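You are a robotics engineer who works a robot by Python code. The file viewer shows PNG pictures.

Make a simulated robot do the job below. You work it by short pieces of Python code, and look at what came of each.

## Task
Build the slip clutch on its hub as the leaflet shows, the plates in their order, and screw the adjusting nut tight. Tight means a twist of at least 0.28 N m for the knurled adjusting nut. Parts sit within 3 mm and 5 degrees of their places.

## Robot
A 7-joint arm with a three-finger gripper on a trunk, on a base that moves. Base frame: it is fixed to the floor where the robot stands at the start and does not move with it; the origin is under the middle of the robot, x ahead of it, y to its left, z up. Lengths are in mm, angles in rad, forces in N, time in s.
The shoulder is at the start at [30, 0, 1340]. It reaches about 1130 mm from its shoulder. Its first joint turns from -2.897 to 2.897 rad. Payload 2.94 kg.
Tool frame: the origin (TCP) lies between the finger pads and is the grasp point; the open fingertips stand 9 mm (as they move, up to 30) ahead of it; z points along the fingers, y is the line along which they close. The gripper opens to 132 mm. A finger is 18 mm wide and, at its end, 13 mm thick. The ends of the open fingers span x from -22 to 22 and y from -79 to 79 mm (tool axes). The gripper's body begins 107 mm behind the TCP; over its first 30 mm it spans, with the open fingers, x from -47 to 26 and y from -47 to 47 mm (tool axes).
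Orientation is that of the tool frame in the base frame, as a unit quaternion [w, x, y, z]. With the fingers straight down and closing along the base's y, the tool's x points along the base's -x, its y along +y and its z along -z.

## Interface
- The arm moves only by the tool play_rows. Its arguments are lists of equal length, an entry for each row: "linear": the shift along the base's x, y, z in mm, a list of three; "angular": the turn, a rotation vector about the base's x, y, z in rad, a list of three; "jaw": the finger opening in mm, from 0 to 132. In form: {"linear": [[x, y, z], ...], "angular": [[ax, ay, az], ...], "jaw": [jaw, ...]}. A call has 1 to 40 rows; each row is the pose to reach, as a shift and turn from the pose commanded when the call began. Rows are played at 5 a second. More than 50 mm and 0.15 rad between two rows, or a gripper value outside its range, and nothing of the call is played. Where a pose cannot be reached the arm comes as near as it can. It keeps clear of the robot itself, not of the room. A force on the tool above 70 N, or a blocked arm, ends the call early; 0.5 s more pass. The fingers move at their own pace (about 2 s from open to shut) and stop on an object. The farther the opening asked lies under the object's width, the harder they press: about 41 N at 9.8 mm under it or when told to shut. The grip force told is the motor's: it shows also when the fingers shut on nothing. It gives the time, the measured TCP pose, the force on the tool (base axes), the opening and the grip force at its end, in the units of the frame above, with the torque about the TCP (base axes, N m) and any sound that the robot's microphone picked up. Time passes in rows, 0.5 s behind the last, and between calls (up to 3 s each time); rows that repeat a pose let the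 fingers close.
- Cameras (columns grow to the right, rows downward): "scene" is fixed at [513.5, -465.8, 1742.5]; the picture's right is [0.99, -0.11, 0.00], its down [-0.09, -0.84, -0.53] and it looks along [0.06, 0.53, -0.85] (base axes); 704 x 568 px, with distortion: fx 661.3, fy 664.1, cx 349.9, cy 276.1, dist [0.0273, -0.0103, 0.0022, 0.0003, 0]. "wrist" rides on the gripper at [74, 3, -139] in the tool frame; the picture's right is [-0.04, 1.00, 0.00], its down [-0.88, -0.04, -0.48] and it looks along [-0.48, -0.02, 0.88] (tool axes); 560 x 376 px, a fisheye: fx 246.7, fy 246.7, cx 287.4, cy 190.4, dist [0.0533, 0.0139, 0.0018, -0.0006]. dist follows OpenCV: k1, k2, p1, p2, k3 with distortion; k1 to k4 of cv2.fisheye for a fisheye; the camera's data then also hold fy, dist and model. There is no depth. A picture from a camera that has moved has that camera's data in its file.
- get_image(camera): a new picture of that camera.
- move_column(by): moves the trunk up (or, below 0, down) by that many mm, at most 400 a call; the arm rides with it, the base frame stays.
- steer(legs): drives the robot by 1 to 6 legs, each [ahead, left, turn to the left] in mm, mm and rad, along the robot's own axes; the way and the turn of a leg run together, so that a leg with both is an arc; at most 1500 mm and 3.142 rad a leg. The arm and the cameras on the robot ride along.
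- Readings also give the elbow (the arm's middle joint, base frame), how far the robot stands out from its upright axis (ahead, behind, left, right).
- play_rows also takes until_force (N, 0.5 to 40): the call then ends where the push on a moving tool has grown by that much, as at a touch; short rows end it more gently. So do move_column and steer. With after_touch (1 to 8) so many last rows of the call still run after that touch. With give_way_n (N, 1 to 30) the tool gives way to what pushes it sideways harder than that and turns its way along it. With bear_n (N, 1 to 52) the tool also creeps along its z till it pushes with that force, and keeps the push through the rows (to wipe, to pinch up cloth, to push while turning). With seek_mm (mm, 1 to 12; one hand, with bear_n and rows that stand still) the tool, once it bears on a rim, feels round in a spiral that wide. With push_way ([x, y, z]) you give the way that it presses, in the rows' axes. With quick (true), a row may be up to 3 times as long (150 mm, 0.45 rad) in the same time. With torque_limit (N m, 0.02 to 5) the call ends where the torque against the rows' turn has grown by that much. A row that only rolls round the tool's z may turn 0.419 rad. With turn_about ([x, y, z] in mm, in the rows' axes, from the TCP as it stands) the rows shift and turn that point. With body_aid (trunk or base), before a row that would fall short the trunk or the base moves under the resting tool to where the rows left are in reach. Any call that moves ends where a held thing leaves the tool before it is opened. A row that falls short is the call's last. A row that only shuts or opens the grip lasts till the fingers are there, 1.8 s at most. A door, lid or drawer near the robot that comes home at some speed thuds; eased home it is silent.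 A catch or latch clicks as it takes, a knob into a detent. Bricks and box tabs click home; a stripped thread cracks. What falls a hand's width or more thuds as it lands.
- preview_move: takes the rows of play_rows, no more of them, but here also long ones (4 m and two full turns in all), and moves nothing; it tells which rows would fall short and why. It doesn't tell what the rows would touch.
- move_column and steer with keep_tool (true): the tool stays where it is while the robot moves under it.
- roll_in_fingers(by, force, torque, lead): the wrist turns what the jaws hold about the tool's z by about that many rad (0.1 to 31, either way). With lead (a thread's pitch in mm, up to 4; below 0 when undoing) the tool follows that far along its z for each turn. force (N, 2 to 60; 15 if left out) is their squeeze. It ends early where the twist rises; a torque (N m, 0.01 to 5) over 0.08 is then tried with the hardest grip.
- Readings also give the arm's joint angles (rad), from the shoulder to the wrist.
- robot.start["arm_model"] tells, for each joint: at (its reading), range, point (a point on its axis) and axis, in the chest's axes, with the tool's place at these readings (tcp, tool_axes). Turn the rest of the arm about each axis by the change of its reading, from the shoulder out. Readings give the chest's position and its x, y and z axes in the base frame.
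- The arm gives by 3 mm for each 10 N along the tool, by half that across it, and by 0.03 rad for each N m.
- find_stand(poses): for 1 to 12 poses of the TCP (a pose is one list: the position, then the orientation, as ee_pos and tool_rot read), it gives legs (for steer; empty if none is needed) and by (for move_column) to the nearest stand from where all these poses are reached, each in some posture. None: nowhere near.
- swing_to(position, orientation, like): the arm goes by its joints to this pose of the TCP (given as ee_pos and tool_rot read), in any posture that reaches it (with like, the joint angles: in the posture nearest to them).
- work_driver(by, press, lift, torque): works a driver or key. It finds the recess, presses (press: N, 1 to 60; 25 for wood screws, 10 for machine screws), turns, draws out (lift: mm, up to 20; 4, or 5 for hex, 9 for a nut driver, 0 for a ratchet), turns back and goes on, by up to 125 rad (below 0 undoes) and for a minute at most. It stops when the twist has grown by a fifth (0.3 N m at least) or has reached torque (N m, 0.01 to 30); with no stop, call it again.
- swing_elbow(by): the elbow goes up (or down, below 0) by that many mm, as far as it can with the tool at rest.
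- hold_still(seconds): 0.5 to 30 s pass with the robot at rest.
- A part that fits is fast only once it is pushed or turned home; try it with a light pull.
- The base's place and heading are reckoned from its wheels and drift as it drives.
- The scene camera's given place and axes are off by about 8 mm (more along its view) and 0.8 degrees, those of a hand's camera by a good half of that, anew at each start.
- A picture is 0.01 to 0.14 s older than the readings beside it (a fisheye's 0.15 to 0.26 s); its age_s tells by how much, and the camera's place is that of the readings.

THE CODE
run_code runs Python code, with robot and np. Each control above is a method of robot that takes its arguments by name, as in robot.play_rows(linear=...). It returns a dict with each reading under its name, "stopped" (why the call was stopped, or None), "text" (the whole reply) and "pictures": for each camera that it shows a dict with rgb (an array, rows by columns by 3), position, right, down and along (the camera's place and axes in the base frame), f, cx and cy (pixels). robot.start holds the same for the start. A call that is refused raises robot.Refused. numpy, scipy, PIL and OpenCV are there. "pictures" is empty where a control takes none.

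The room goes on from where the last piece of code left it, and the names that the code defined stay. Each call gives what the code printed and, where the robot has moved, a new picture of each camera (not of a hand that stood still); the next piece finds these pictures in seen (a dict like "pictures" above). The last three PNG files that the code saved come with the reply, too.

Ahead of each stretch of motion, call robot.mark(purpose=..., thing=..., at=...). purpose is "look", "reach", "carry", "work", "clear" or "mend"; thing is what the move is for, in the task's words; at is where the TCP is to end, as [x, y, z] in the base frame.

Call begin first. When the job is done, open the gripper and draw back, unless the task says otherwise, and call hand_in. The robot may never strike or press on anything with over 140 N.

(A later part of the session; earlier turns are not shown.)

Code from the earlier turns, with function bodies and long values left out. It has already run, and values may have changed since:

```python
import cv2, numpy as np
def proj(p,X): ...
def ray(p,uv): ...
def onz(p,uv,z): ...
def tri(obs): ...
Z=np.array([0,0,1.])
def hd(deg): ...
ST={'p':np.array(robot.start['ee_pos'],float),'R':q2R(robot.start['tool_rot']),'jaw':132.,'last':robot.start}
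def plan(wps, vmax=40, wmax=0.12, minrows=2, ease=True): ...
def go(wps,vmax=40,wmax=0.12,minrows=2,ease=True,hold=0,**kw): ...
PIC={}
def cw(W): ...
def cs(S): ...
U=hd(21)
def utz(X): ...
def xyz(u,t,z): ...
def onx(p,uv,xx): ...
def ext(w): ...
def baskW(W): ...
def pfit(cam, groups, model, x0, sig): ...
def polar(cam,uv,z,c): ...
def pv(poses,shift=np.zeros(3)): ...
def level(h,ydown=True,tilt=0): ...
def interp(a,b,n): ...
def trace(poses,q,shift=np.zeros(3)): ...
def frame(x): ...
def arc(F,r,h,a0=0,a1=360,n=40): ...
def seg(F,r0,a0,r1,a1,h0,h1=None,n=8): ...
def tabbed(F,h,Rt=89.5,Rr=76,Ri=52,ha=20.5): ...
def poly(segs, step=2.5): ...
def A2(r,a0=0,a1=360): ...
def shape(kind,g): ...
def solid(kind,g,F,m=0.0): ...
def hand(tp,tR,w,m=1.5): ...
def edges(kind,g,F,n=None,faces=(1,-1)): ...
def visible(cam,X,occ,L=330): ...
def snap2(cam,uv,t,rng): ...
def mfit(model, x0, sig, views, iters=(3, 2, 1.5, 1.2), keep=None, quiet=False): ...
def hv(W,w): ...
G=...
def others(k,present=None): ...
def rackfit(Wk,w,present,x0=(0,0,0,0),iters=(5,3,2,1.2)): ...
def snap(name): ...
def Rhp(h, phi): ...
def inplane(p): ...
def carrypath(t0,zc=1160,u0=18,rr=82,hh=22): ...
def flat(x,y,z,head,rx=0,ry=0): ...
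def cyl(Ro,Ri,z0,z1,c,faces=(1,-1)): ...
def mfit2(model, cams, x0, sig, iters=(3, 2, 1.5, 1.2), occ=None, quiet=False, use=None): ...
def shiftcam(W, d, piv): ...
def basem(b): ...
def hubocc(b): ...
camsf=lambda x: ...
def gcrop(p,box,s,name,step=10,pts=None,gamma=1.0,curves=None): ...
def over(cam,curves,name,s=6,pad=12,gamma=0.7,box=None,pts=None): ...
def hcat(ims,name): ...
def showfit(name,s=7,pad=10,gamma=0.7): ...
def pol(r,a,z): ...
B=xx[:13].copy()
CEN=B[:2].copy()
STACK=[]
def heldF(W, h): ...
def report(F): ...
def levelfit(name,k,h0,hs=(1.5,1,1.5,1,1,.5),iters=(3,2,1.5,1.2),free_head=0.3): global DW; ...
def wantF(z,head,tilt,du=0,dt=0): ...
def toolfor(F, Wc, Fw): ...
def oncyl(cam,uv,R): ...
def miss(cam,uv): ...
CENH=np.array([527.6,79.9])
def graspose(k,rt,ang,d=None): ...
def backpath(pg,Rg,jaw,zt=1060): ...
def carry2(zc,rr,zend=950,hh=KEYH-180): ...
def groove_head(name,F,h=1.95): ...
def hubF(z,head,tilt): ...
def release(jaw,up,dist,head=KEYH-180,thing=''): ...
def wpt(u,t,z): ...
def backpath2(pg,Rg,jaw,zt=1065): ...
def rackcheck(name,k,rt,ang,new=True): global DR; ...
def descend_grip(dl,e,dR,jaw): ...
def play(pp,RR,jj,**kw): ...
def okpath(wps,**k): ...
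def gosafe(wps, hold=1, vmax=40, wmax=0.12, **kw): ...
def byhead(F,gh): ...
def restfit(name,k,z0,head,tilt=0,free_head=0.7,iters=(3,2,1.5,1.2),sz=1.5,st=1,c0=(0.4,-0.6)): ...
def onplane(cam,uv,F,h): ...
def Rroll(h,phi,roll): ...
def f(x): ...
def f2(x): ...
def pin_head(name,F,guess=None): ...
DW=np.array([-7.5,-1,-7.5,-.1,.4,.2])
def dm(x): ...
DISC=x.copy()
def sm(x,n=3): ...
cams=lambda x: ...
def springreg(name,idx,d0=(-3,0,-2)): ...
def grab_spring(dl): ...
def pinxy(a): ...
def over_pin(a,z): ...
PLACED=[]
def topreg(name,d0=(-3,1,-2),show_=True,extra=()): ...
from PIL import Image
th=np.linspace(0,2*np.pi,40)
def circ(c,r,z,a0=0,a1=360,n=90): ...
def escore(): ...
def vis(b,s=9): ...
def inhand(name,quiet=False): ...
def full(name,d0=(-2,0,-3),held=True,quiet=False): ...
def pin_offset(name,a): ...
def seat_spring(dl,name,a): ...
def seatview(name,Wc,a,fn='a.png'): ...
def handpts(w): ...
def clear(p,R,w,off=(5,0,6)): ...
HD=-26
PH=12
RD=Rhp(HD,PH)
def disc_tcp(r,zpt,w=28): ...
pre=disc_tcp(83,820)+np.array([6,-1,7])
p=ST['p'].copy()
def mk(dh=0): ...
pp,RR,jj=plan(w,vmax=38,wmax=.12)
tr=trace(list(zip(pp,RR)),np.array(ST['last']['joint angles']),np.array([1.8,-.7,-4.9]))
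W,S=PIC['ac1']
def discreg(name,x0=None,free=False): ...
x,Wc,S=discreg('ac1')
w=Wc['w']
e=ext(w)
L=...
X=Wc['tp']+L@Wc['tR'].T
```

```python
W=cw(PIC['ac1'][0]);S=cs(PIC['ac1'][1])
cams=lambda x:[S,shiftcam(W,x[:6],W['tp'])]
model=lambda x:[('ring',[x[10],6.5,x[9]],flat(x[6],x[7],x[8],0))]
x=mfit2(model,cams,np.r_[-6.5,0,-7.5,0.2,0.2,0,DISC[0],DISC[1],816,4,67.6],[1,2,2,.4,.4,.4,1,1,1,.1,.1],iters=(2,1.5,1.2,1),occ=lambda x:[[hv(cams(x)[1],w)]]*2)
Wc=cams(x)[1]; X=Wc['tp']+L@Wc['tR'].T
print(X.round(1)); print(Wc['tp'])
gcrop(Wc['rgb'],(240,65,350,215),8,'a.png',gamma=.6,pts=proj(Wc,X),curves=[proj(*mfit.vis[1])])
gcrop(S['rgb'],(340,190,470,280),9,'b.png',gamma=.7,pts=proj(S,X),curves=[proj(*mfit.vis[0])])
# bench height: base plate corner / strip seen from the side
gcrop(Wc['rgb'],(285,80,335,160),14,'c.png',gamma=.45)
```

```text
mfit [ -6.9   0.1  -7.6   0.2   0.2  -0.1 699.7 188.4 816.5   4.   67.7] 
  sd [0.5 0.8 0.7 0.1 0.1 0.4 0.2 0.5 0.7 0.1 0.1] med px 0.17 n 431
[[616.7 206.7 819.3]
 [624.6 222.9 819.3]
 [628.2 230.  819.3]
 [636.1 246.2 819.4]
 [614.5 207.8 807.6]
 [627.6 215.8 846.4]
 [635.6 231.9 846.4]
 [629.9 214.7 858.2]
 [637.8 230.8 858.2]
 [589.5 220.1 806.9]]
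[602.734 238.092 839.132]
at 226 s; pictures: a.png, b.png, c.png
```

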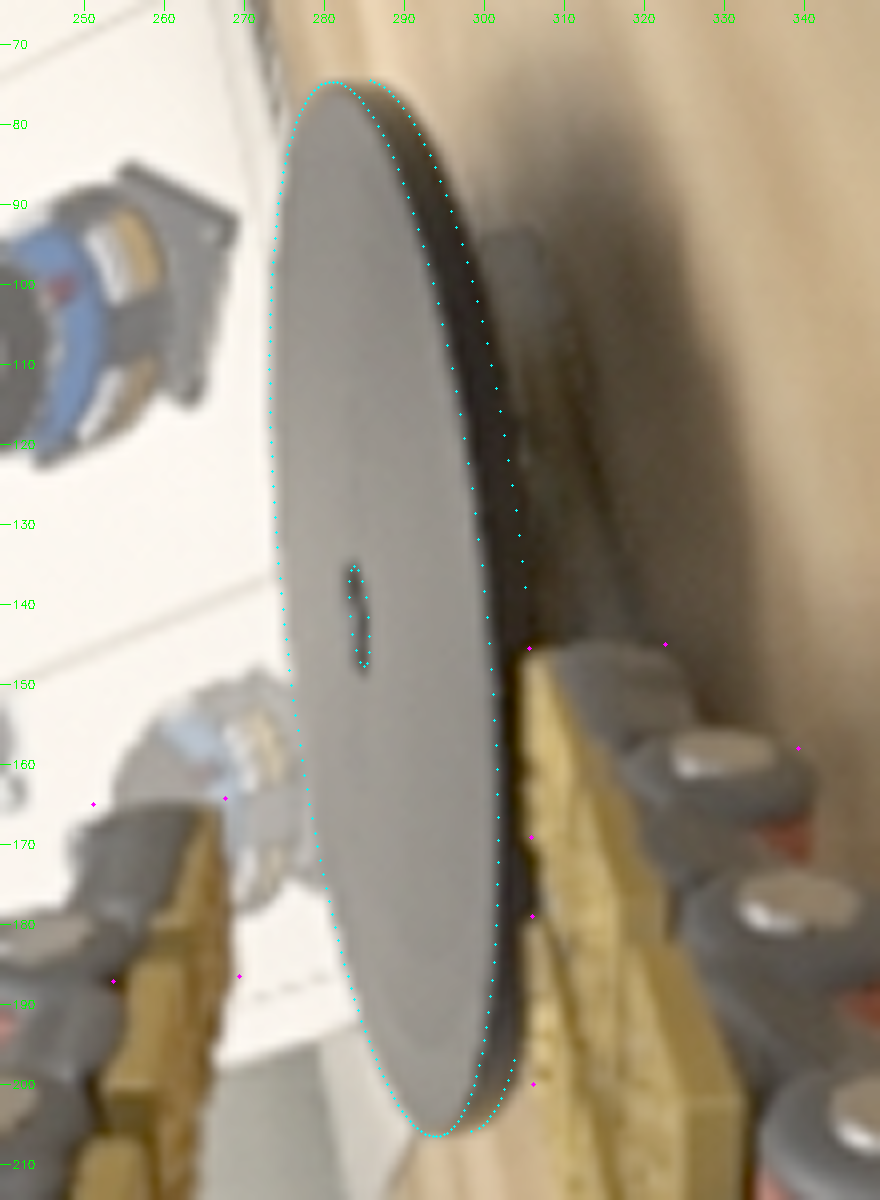

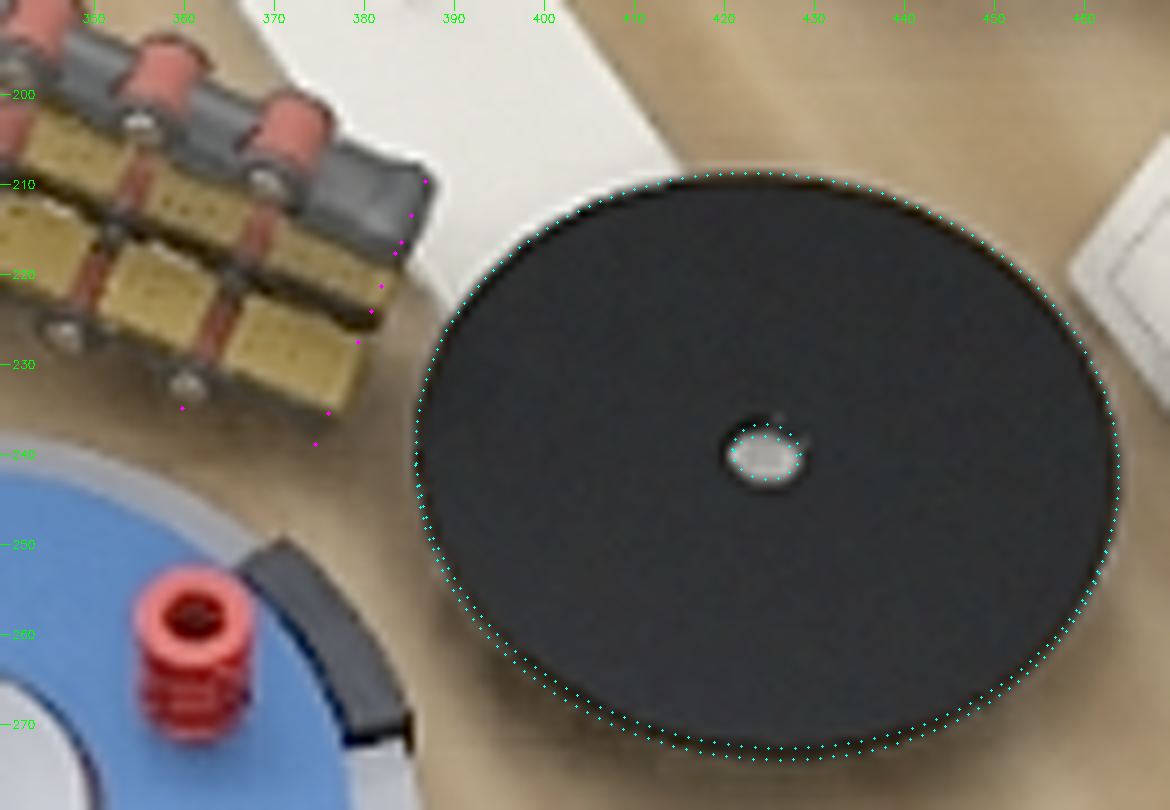

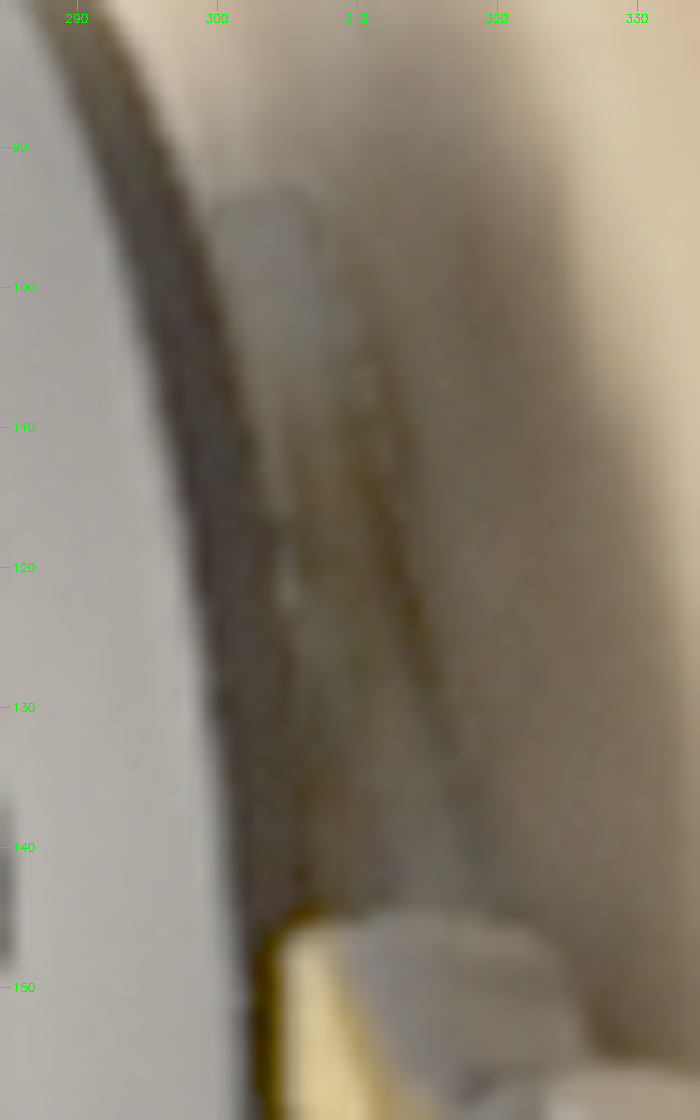

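```python
def onu(cam,uv,u):
    d=ray(cam,uv)[0]; p0=cam['position']; t=(u-utz(p0)[0])/(d@U); return p0+d*t
for uv in [(319.5,142),(314,122),(309.8,104),(307,94)]:
    X=onu(Wc,uv,171.3); print(uv,np.round(utz(X),1))
# yellow ring foot and base plate foot as a check on the bench height
gcrop(Wc['rgb'],(270,230,370,340),8,'a.png',gamma=.8)
for uv in [(305.5,108)]:
    print(np.round(utz(onz(Wc,uv,798.5)[0]),1))
d=np.r_[x[6:8],0]-Wc['tp']; print('along,lateral',d@hd(HD),d@hd(HD+90))
```

```text
(319.5, 142) [171.3  60.2 792.1]
(314, 122) [171.3  37.5 791.9]
(309.8, 104) [171.3  14.9 790.8]
(307, 94) [171.3   1.4 790.6]
[165.5  24.3 798.5]
along,lateral 108.98364996033737 -2.1410620632598434
at 226 s; pictures: a.png
```

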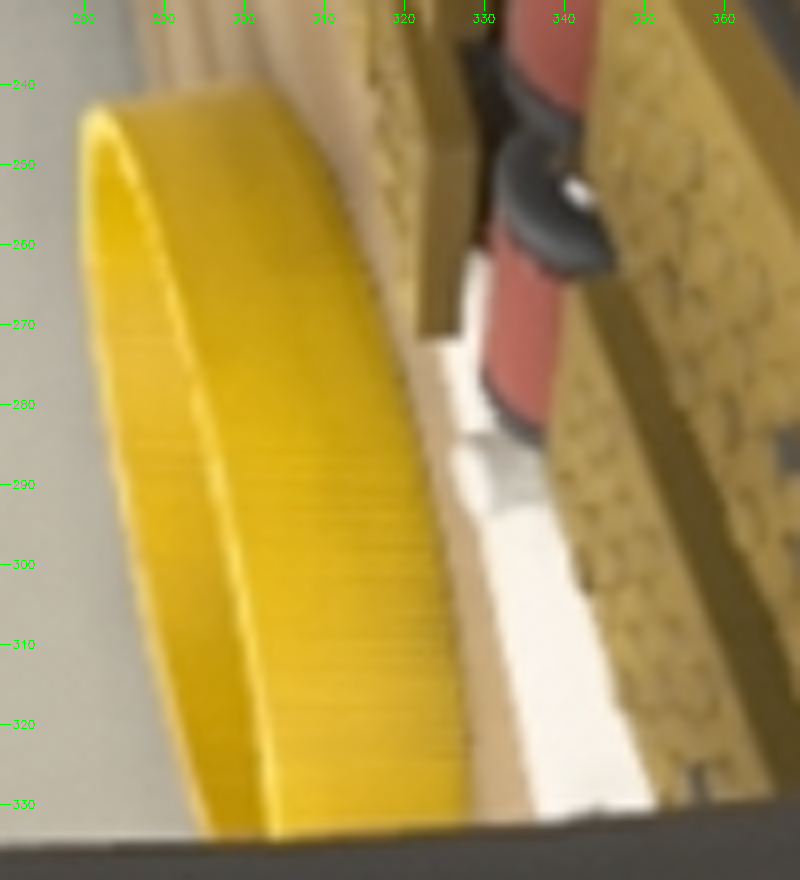

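```python
DISC2=x[6:9].copy()
def discreg(name,d0=(-6.5,0,-7.5)):
    W=cw(PIC[name][0]);w=W['w']
    cams=lambda x:[shiftcam(W,x[:6],W['tp'])]
    model=lambda x:[('ring',[67.7,6.5,4],flat(*DISC2,0))]
    best=None
    for dz in (-3,0,3):
      for dx in (-3,0,3):
        x=mfit2(model,cams,np.r_[np.array(d0)+[dx,0,dz],0.2,0.2,0],[3,3,3,.3,.3,.3],iters=(3,2,1.2,1),occ=lambda x:[[hv(cams(x)[0],w)]],quiet=True); sc=escore()
        if best is None or sc>best[0]: best=(sc,x,mfit.vis)
    x=best[1]; mfit.vis=best[2]; Wc=cams(x)[0]; tip=Wc['tp']+Wc['tR']@[0,w/2,ext(w)]; d=DISC2-tip
    o=np.array([d@hd(HD),d@hd(HD+90),tip[2]]); print(x.round(1),round(best[0]),'tip r, lateral, z',o.round(1)); return o
p=ST['p'].copy()
r=go([(p+hd(HD)*6-hd(HD+90)*1.5-Z*8,None,28)],vmax=5,hold=1,until_force=5)
snap('ac2'); o=discreg('ac2'); Image.fromarray(vis((240,65,350,225),7)).save('a.png')
```

```text
t 227.2 pos [614.4, 231.6, 840.4] F [1.0, -0.3, -0.4] T [0.0, 0.0, -0.01] w 27.7 g 0.1 stop None
   q [-0.552, 1.031, 1.084, 0.724, 1.084, -1.216, -1.838] cmd-meas [-1.9  0.6 -1.5] [0.09 0.08 0.14]
   > joints allow a turn about the tool's z of: [5.061, -1.222]
[-4.3  1.1 -8.   0.2  0.2  0.1] 329 tip r, lateral, z [ 74.8  -1.2 812.1]
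at 227 s; pictures: scene, wrist, a.png
```

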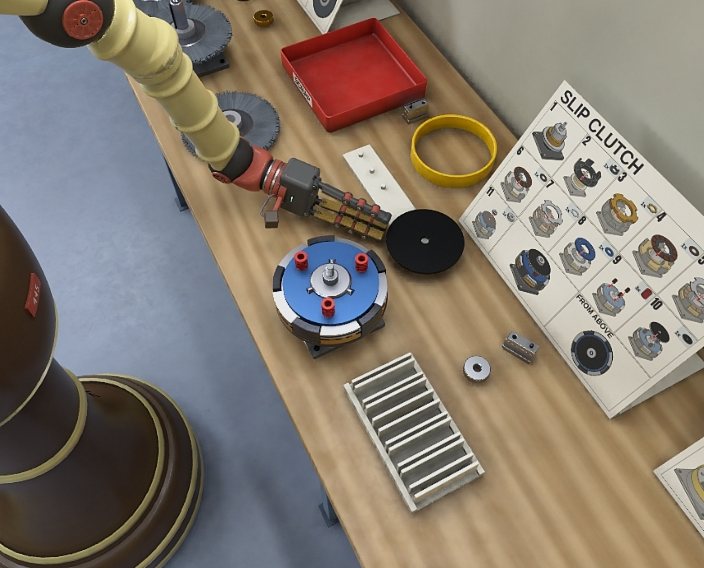

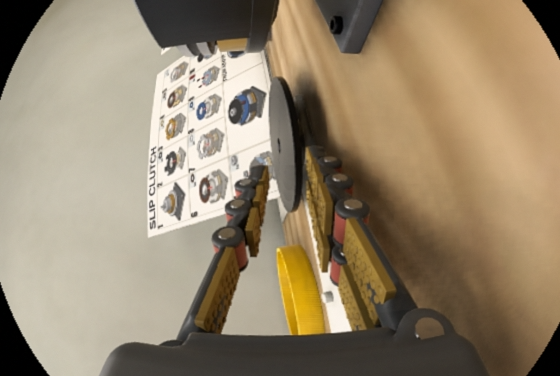

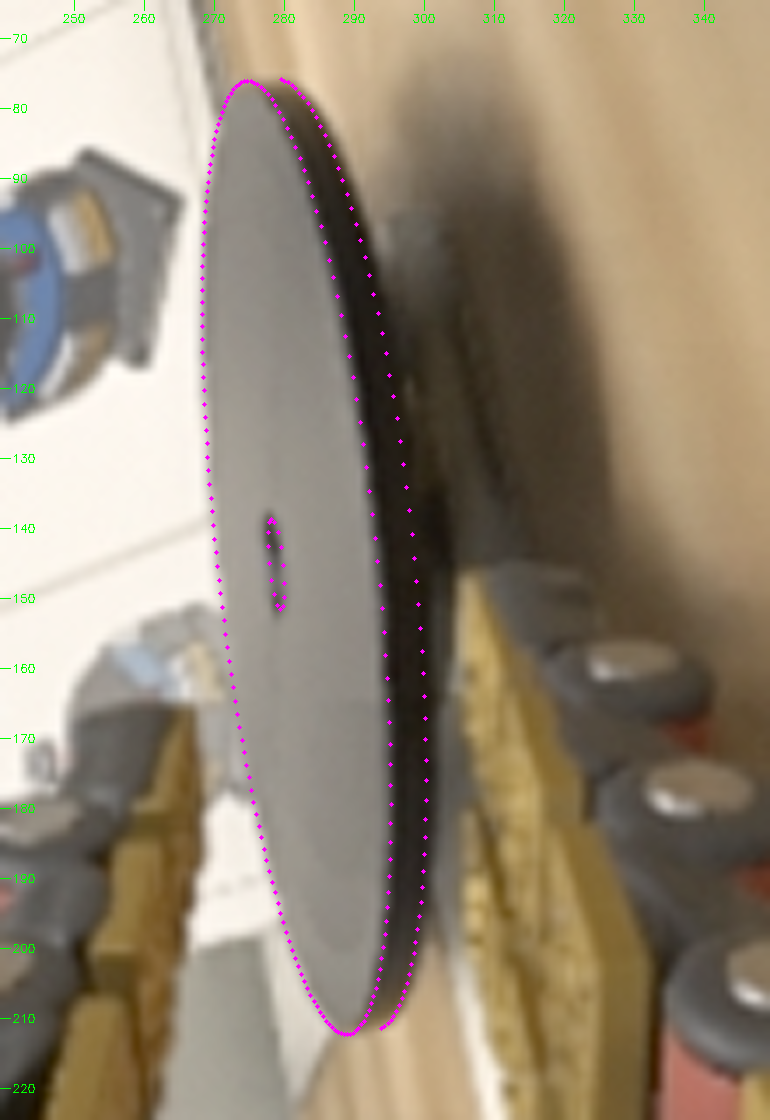

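```python
p=ST['p'].copy()
r=go([(p+hd(HD)*4-Z*1.5-hd(HD+90)*.5,None,28),(p+hd(HD)*24-Z*1.0-hd(HD+90)*1,None,28)],vmax=6,hold=1,until_force=5)
snap('ac3'); o=discreg('ac3'); Image.fromarray(vis((240,65,350,245),6)).save('a.png')
gcrop(PIC['ac3'][1]['rgb'],(340,190,470,280),8,'b.png',gamma=.7)
```

```text
t 229.0 pos [635.3, 222.4, 838.7] F [-2.6, 1.6, -0.2] T [0.05, -0.01, 0.02] w 27.7 g 0.1 stop None
   q [-0.513, 1.061, 1.052, 0.702, 1.054, -1.192, -1.855] cmd-meas [-1.7 -1.7 -0.8] [0.09 0.08 0.14]
   > joints allow a turn about the tool's z of: [5.061, -1.222]
[-5.4  1.5 -9.1  0.2 -0.1  0. ] 312 tip r, lateral, z [ 51.2  -0.2 809.8]
at 229 s; pictures: scene, wrist, a.png, b.png
```

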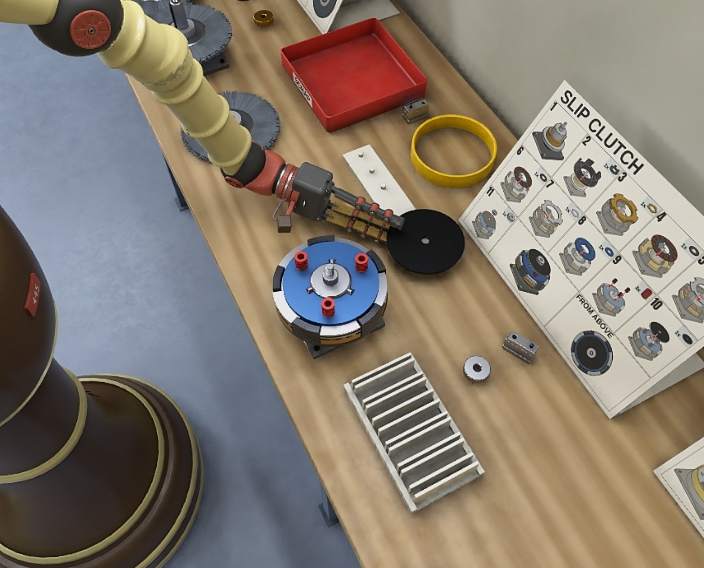

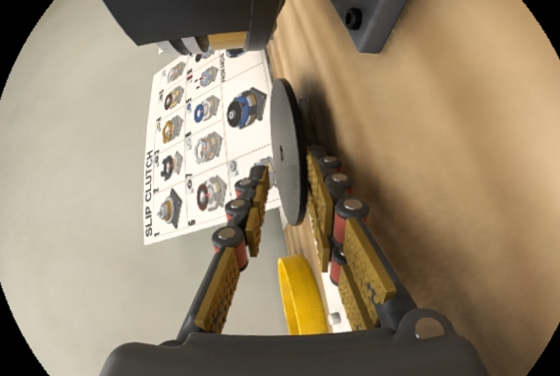

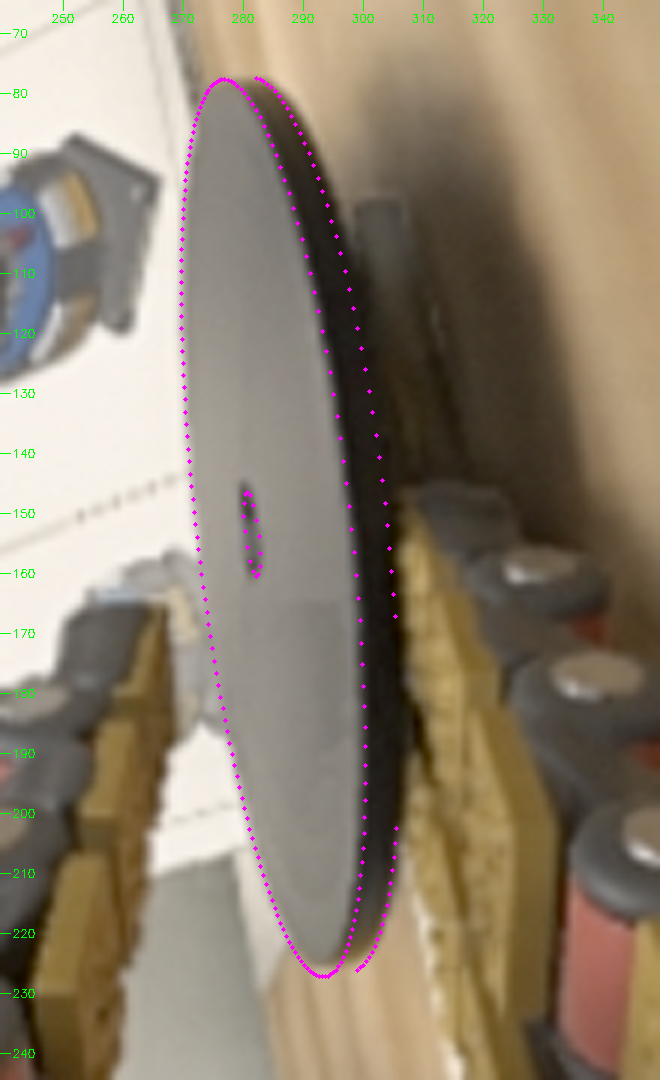

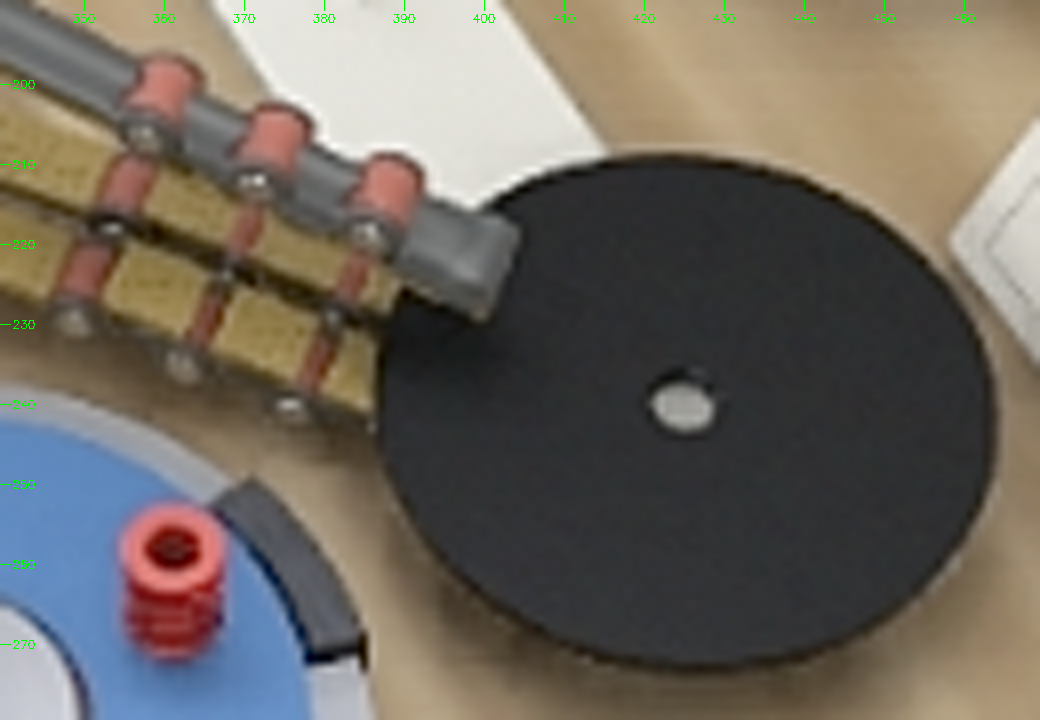

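```python
p=ST['p'].copy(); R=ST['R']
r=play([p+Z*z for z in (1.5,3,4.5,6,7,7.5,7.5,7.5)],[R]*8,[23,18,13,8,0,0,0,0])
snap('ac4'); W,S=PIC['ac4']
gcrop(W['rgb'],(240,65,350,245),6,'a.png',gamma=.7)
gcrop(S['rgb'],(340,190,470,280),8,'b.png',gamma=.7)
```

```text
t 230.7 pos [636.0, 220.6, 845.6] F [0.6, -1.1, -0.5] T [0.03, 0.17, -0.08] w 5.9 g 40.0 stop None
   q [-0.513, 1.035, 1.059, 0.721, 1.058, -1.19, -1.859] cmd-meas [-2.4  0.1 -0.2] [ 0.14 -0.3   0.26]
   > mean force: [1.01, -1.18, -0.01]
   > joints allow a turn about the tool's z of: [5.061, -1.222]
at 231 s; pictures: scene, wrist, a.png, b.png
```

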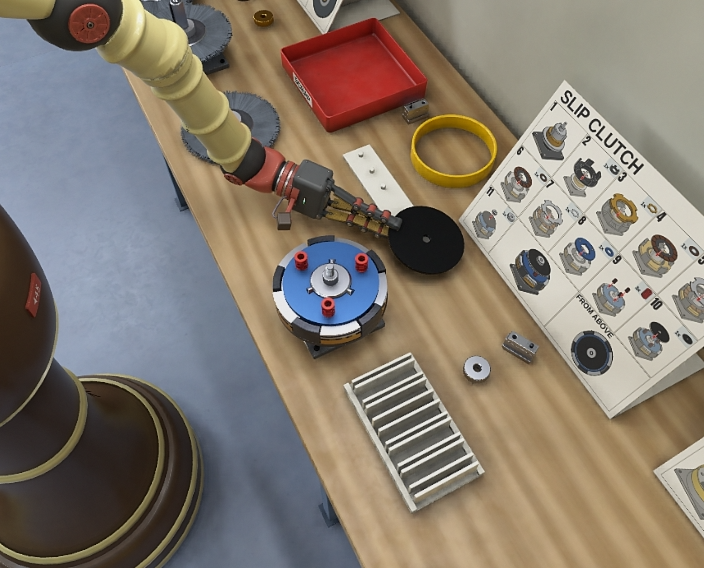

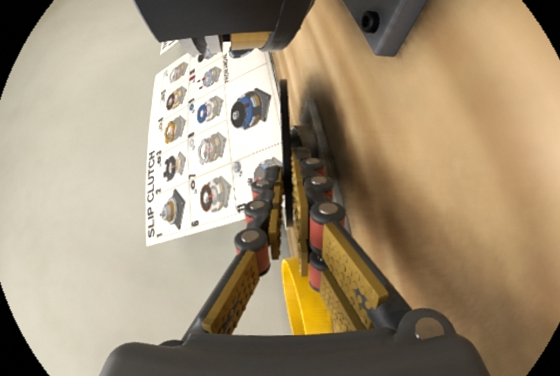

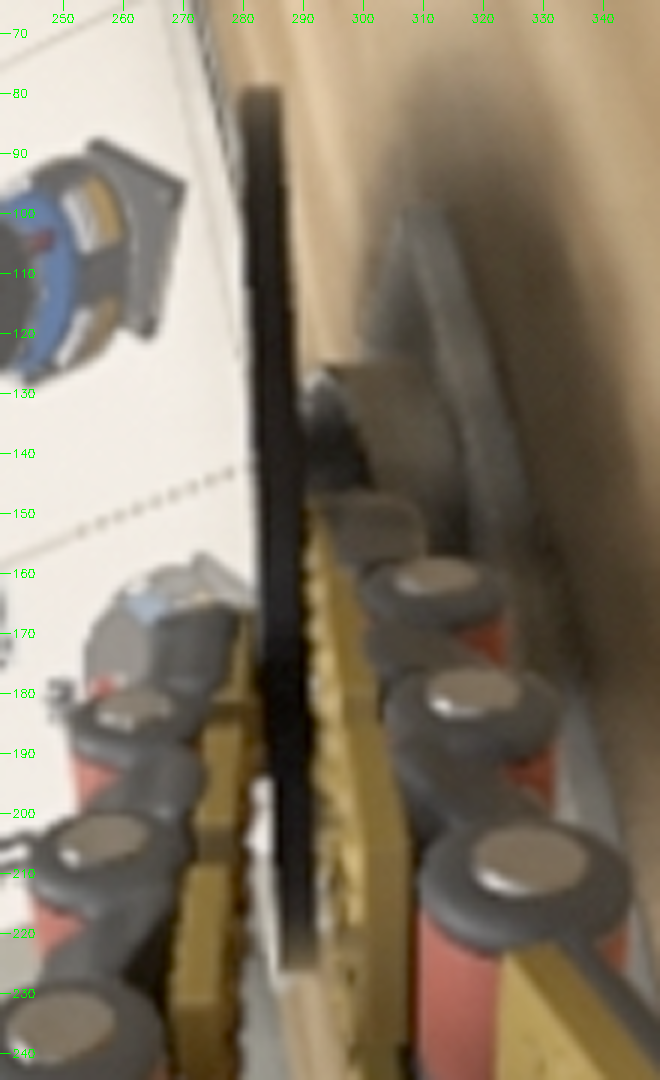

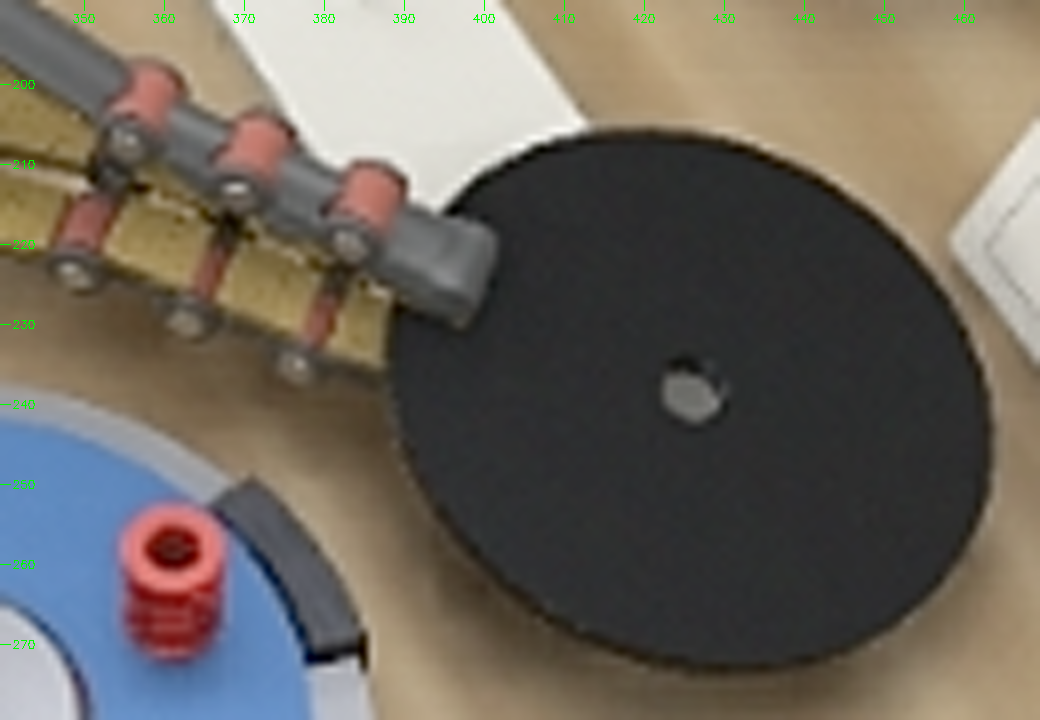

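```python
print([ (m[0],np.round(m[2][0],1)) for m in STACK], DW)
G['disc']=('ring',[67.7,7.2,5])
def discheld(name,h0,d0,extra=(),hs=(1.5,.5,2,.7,.7),ds=(2,2,2,.3,.3,.3),iters=(3,2,1.5,1.2),occl=()):
    W=cw(PIC[name][0]);S=cs(PIC[name][1]); w=W['w']
    cams=lambda x:[S,shiftcam(W,x[:6],W['tp'])]
    def model(x): return list(extra)+[('ring',list(x[11:14]),heldF(cams(x)[1],np.r_[x[6:9],0,x[9:11]]))]
    x=mfit2(model,cams,np.r_[d0,h0,G['disc'][1]],np.r_[ds,hs,.2,.4,.4],iters=iters,occ=lambda x:[list(occl)+[hv(cams(x)[1],w)]]*2)
    F=model(x)[-1][2]; print('centre',F[0].round(1),'normal',F[1][:,2].round(3)); return x,F,cams(x)[1]
x,F,Wc=discheld('ac4',[0,0,82,0,0],[-5.4,1.5,-9,.2,0,0]); showfit('a.png',s=6)
```

```text
[('tab', array([526.3,  79.8, 857.6])), ('key', array([527.4,  79.6, 866.2])), ('tab', array([526.5,  80.5, 869.7])), ('key', array([527.5,  80.3, 873.8])), ('tab', array([526.5,  81.4, 877.4])), ('key', array([527.8,  80.6, 883.9]))] [-7.5 -1.  -7.5 -0.1  0.4  0.2]
mfit [-4.   0.9 -9.1  0.1  0.2  0.  -1.6  0.2 80.7  0.  -0.4 67.8  7.1  5.1] 
  sd [1.1 1.2 1.5 0.2 0.2 0.3 0.4 0.1 1.2 0.1 0.1 0.1 0.2 0.1] med px 0.13 n 330
centre [701.9 188.8 819.7] normal [ 0.194 -0.083  0.978]
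at 231 s; pictures: a.png
```

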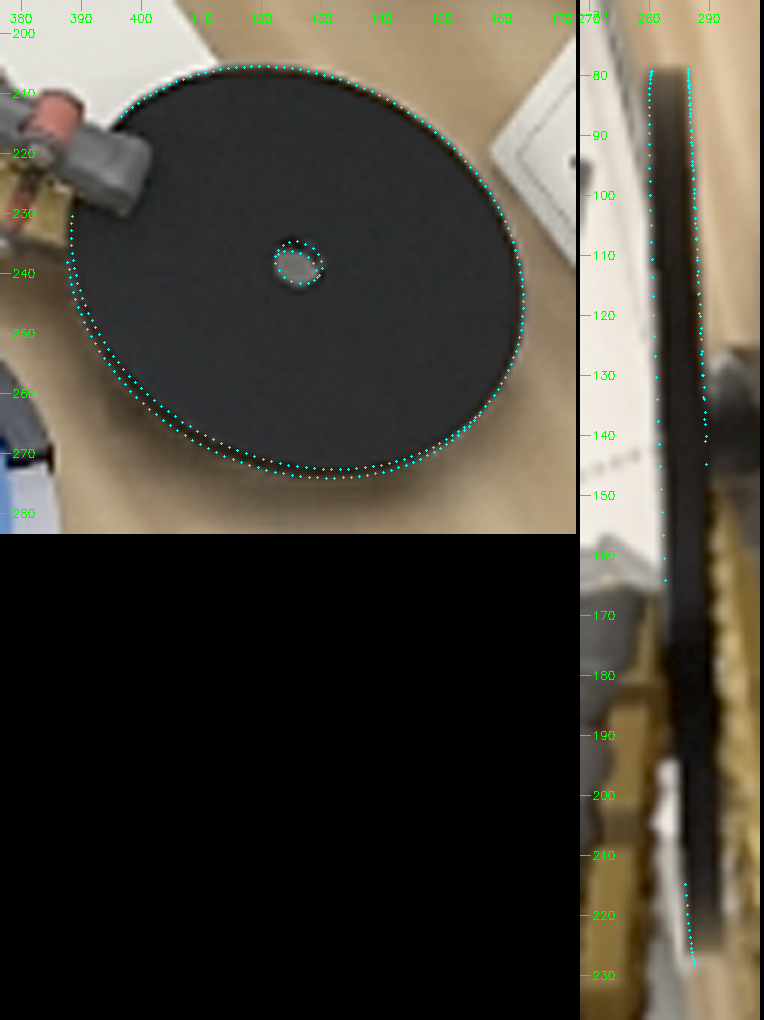

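```python
HC=np.array([-1.6,0.2,80.7]); OFF=np.array([6,0,7.5]); HF=12
def dpose(c,h,ph): R=Rhp(h,ph); return (np.array(c,float)+OFF-R@HC,R,0)
p=ST['p'].copy()
w=[(p+Z*22,None,0),dpose((696,190,900),-23,8),dpose((662,172,958),-14,2),dpose((590,122,972),2,0),dpose((538,86,958),HF-1,0),dpose((CENH[0],CENH[1],944),HF,0)]
pp,RR,jj=plan(w,vmax=30,wmax=.09)
def dclear(p,R):
    X=p-OFF+(HC+np.c_[67.8*np.cos(th),np.full(len(th),2.6),67.8*np.sin(th)])@R.T; X=np.vstack([X,p-OFF+R@(HC+[0,2.6,0])]); rr=np.hypot(*(X[:,:2]-CEN).T)
    d=lambda r0,z0: np.where((rr<r0)|(X[:,2]<z0),np.maximum(rr-r0,X[:,2]-z0),np.hypot(rr-r0,X[:,2]-z0)).min()
    return min(d(91,889),d(64,931))
cl=np.array([np.r_[clear(a,b,6)[:2],dclear(a,b)] for a,b in zip(pp,RR)]); print(cl.round().T)
print(okpath(w,vmax=30,wmax=.09))
assert cl[:,0].min()>10 and cl[:,2].min()>8
robot.mark(purpose='carry',thing='black disc',at=dpose((CENH[0],CENH[1],915),HF,0)[0].round().tolist())
r=gosafe(w,vmax=30,wmax=.09)
snap('ad1'); W,S=PIC['ad1']
gcrop(W['rgb'],(220,40,400,260),5,'a.png',gamma=.7)
gcrop(S['rgb'],(260,200,410,350),7,'b.png',gamma=.7)
```

```text
[[ 18.  22.  20.  29.  37.  40.  35.  36.  32.  26.  25.  28.  22.  18.]
 [ 31.  52.  76.  96. 115. 119. 121. 122. 122. 120. 117. 109.  99.  92.]
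 [ 44.  45.  44.  48.  52.  41.  33.  35.  37.  38.  35.  27.  18.  10.]]
(True, 'every row is in reach')
path ok 0 1
t 234.2 pos [456.0, 60.9, 952.7] F [-1.1, 0.5, -7.3] T [-0.09, 0.48, -0.01] w 5.9 g 40.4 stop None
   q [0.241, 0.632, 1.478, 1.21, -0.454, -1.737, -1.648] cmd-meas [-1.   0.7 -1. ] [-0.1  -0.13  0.05]
   > joints allow a turn about the tool's z of: [4.712, -1.396]
at 234 s; pictures: scene, wrist, a.png, b.png
```

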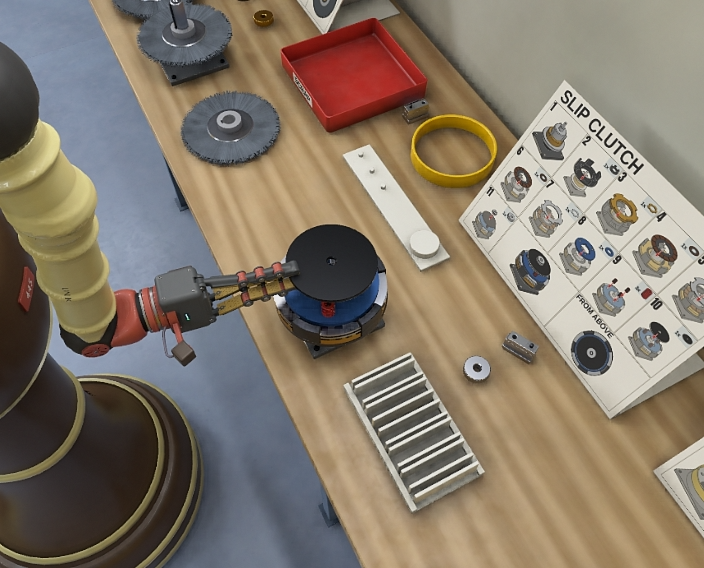

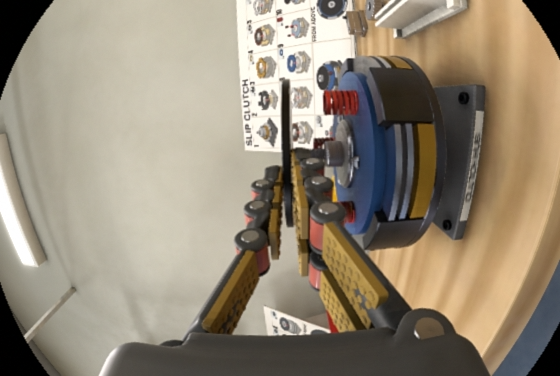

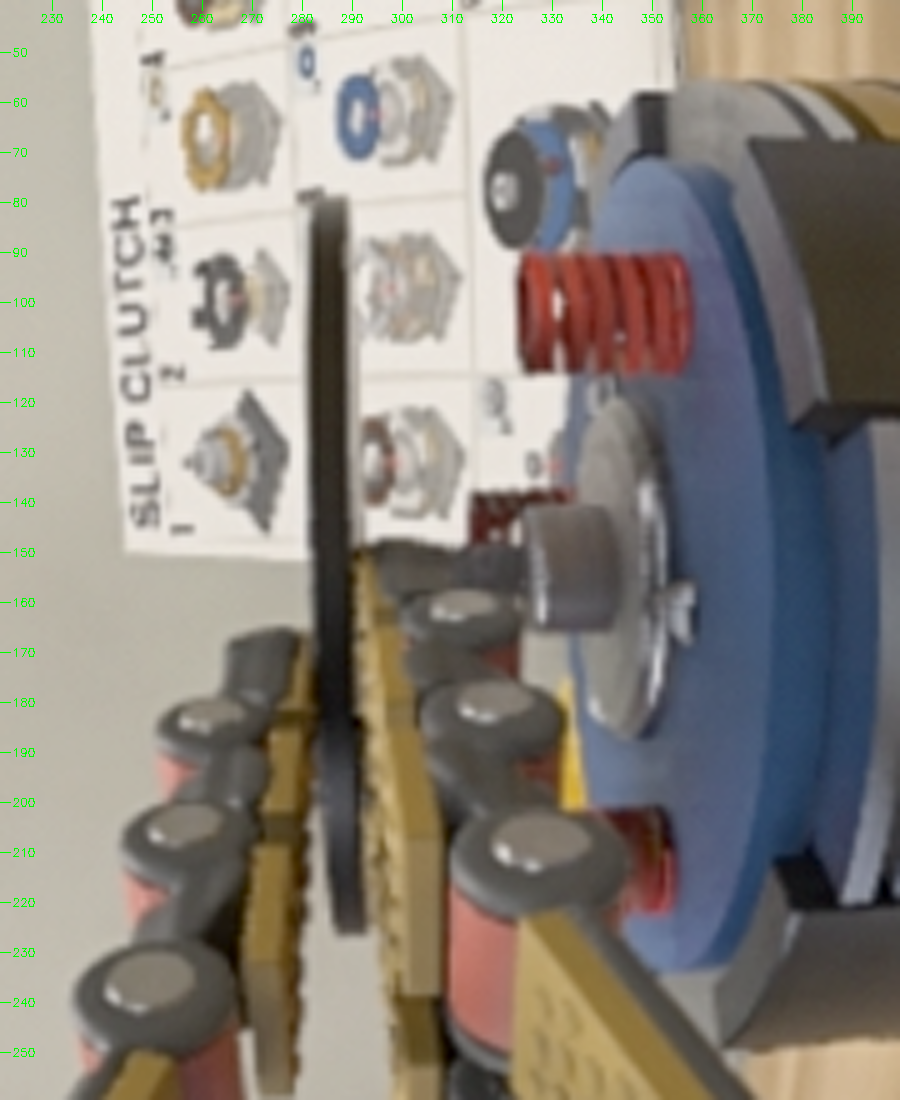

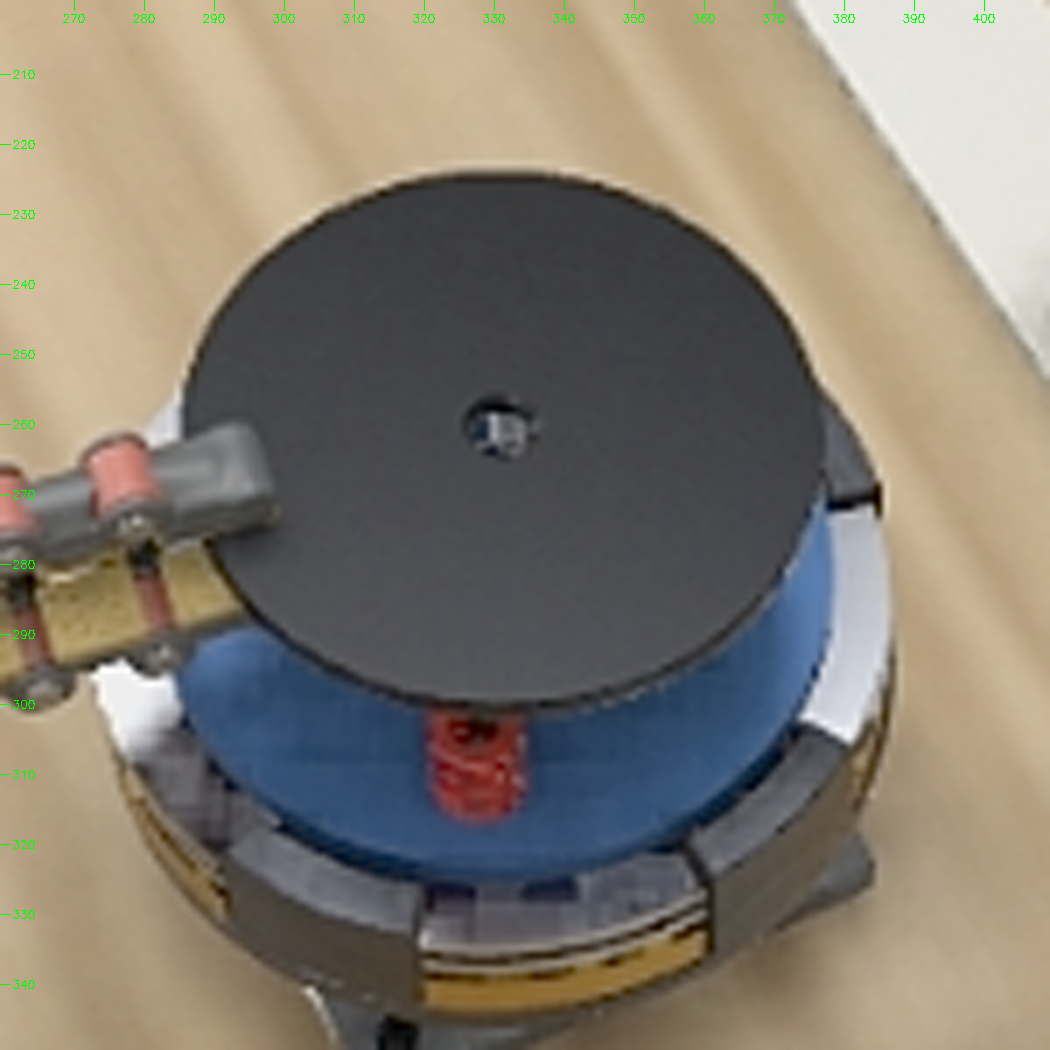

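```python
G['disc']=('ring',[67.8,7.1,5.1])
SPRM=[cyl(9.8,5.55,888,912.7,pinxy(a)) for a in PLACED]
EX=basem(B)[:2]+[cyl(11.3,0,894.3,908.5,CENH)]+STACK[-1:]+SPRM
OC=hubocc(B)+[solid(*m[:3]) for m in STACK[:-1]]+[solid(*cyl(5,0,908,930.5,CENH)[:3])]
x,F,Wc=discheld('ad1',[-1.6,0,80.7,-.5,-.4],[-7,-1,-7.5,-.1,.4,.2],extra=EX,occl=OC); showfit('a.png',s=5)
print('offset',(CENH-F[0][:2]).round(1), Wc['tp'].round(1))
```

```text
mfit [-6.2 -0.5 -6.3 -0.1  0.8 -0.  -2.3  1.8 83.4 -1.7 -0.  67.9  6.8  5.3] 
  sd [0.1 0.2 0.1 0.1 0.1 0.1 0.1 0.1 0.1 0.1 0.1 0.1 0.3 0.1] med px 0.25 n 1091
centre [531.8  81.  941.8] normal [0.044 0.006 0.999]
offset [-4.2 -1.1] [450.7  61.5 944.8]
at 234 s; pictures: a.png
```

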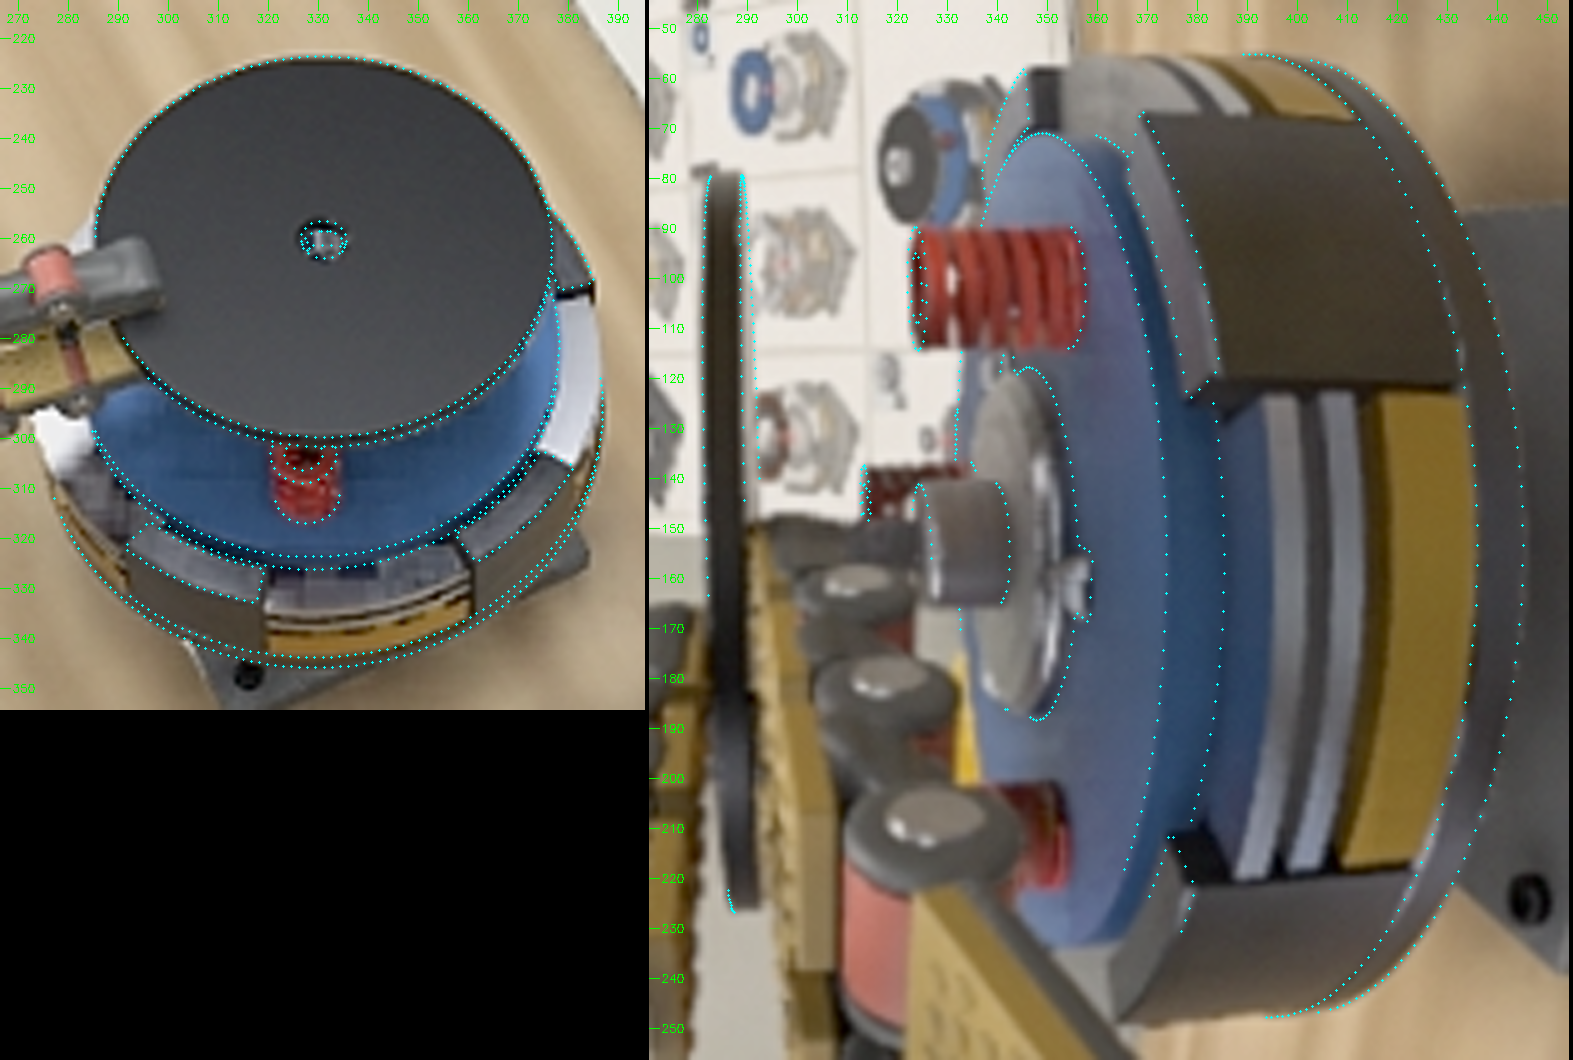

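```python
S0=cs(PIC['ab1'][1]); S=cs(PIC['ad1'][1]); b=(312,248,348,290)
cur=[proj(S0,circ(CENH,5,930.5,n=24)),proj(S0,circ(CENH,11.3,908.5,n=40)),proj(S0,circ(CENH,11.3,894.3,n=40))]
a=gcrop(S0['rgb'],b,16,None,gamma=1.2,curves=cur)
c=gcrop(S['rgb'],b,16,None,gamma=.6,curves=[proj(S,circ(F[0],7,F[0][2]+s,n=24)) for s in (2.6,-2.6)]+cur[:1])
hcat([a,c],'a.png')
# stud from the tool-down wrist pictures
ims=[]
for n in ('ab5','aa6','aa2'):
    Wn=full(n,held=(n=='aa2')); c0=proj(Wn,np.r_[CENH,915][None])[0].round().astype(int); bb=(c0[0]-26,c0[1]-26,c0[0]+26,c0[1]+26)
    ims.append(gcrop(Wn['rgb'],bb,9,None,gamma=2,curves=[proj(Wn,circ(CENH,5,930.5,n=24)),proj(Wn,circ(CENH,11.3,908.5,n=40))]))
hcat(ims,'b.png')
```

```text
reg [-0.7 -0.5 -5.2  0.5  0.5 -0.2] 383
reg [-0.8  0.2 -3.8  0.6  0.5 -0.2] 341
reg [ 0.6  2.1 -2.4  0.6  0.6 -0.1] 356
at 234 s; pictures: a.png, b.png
```

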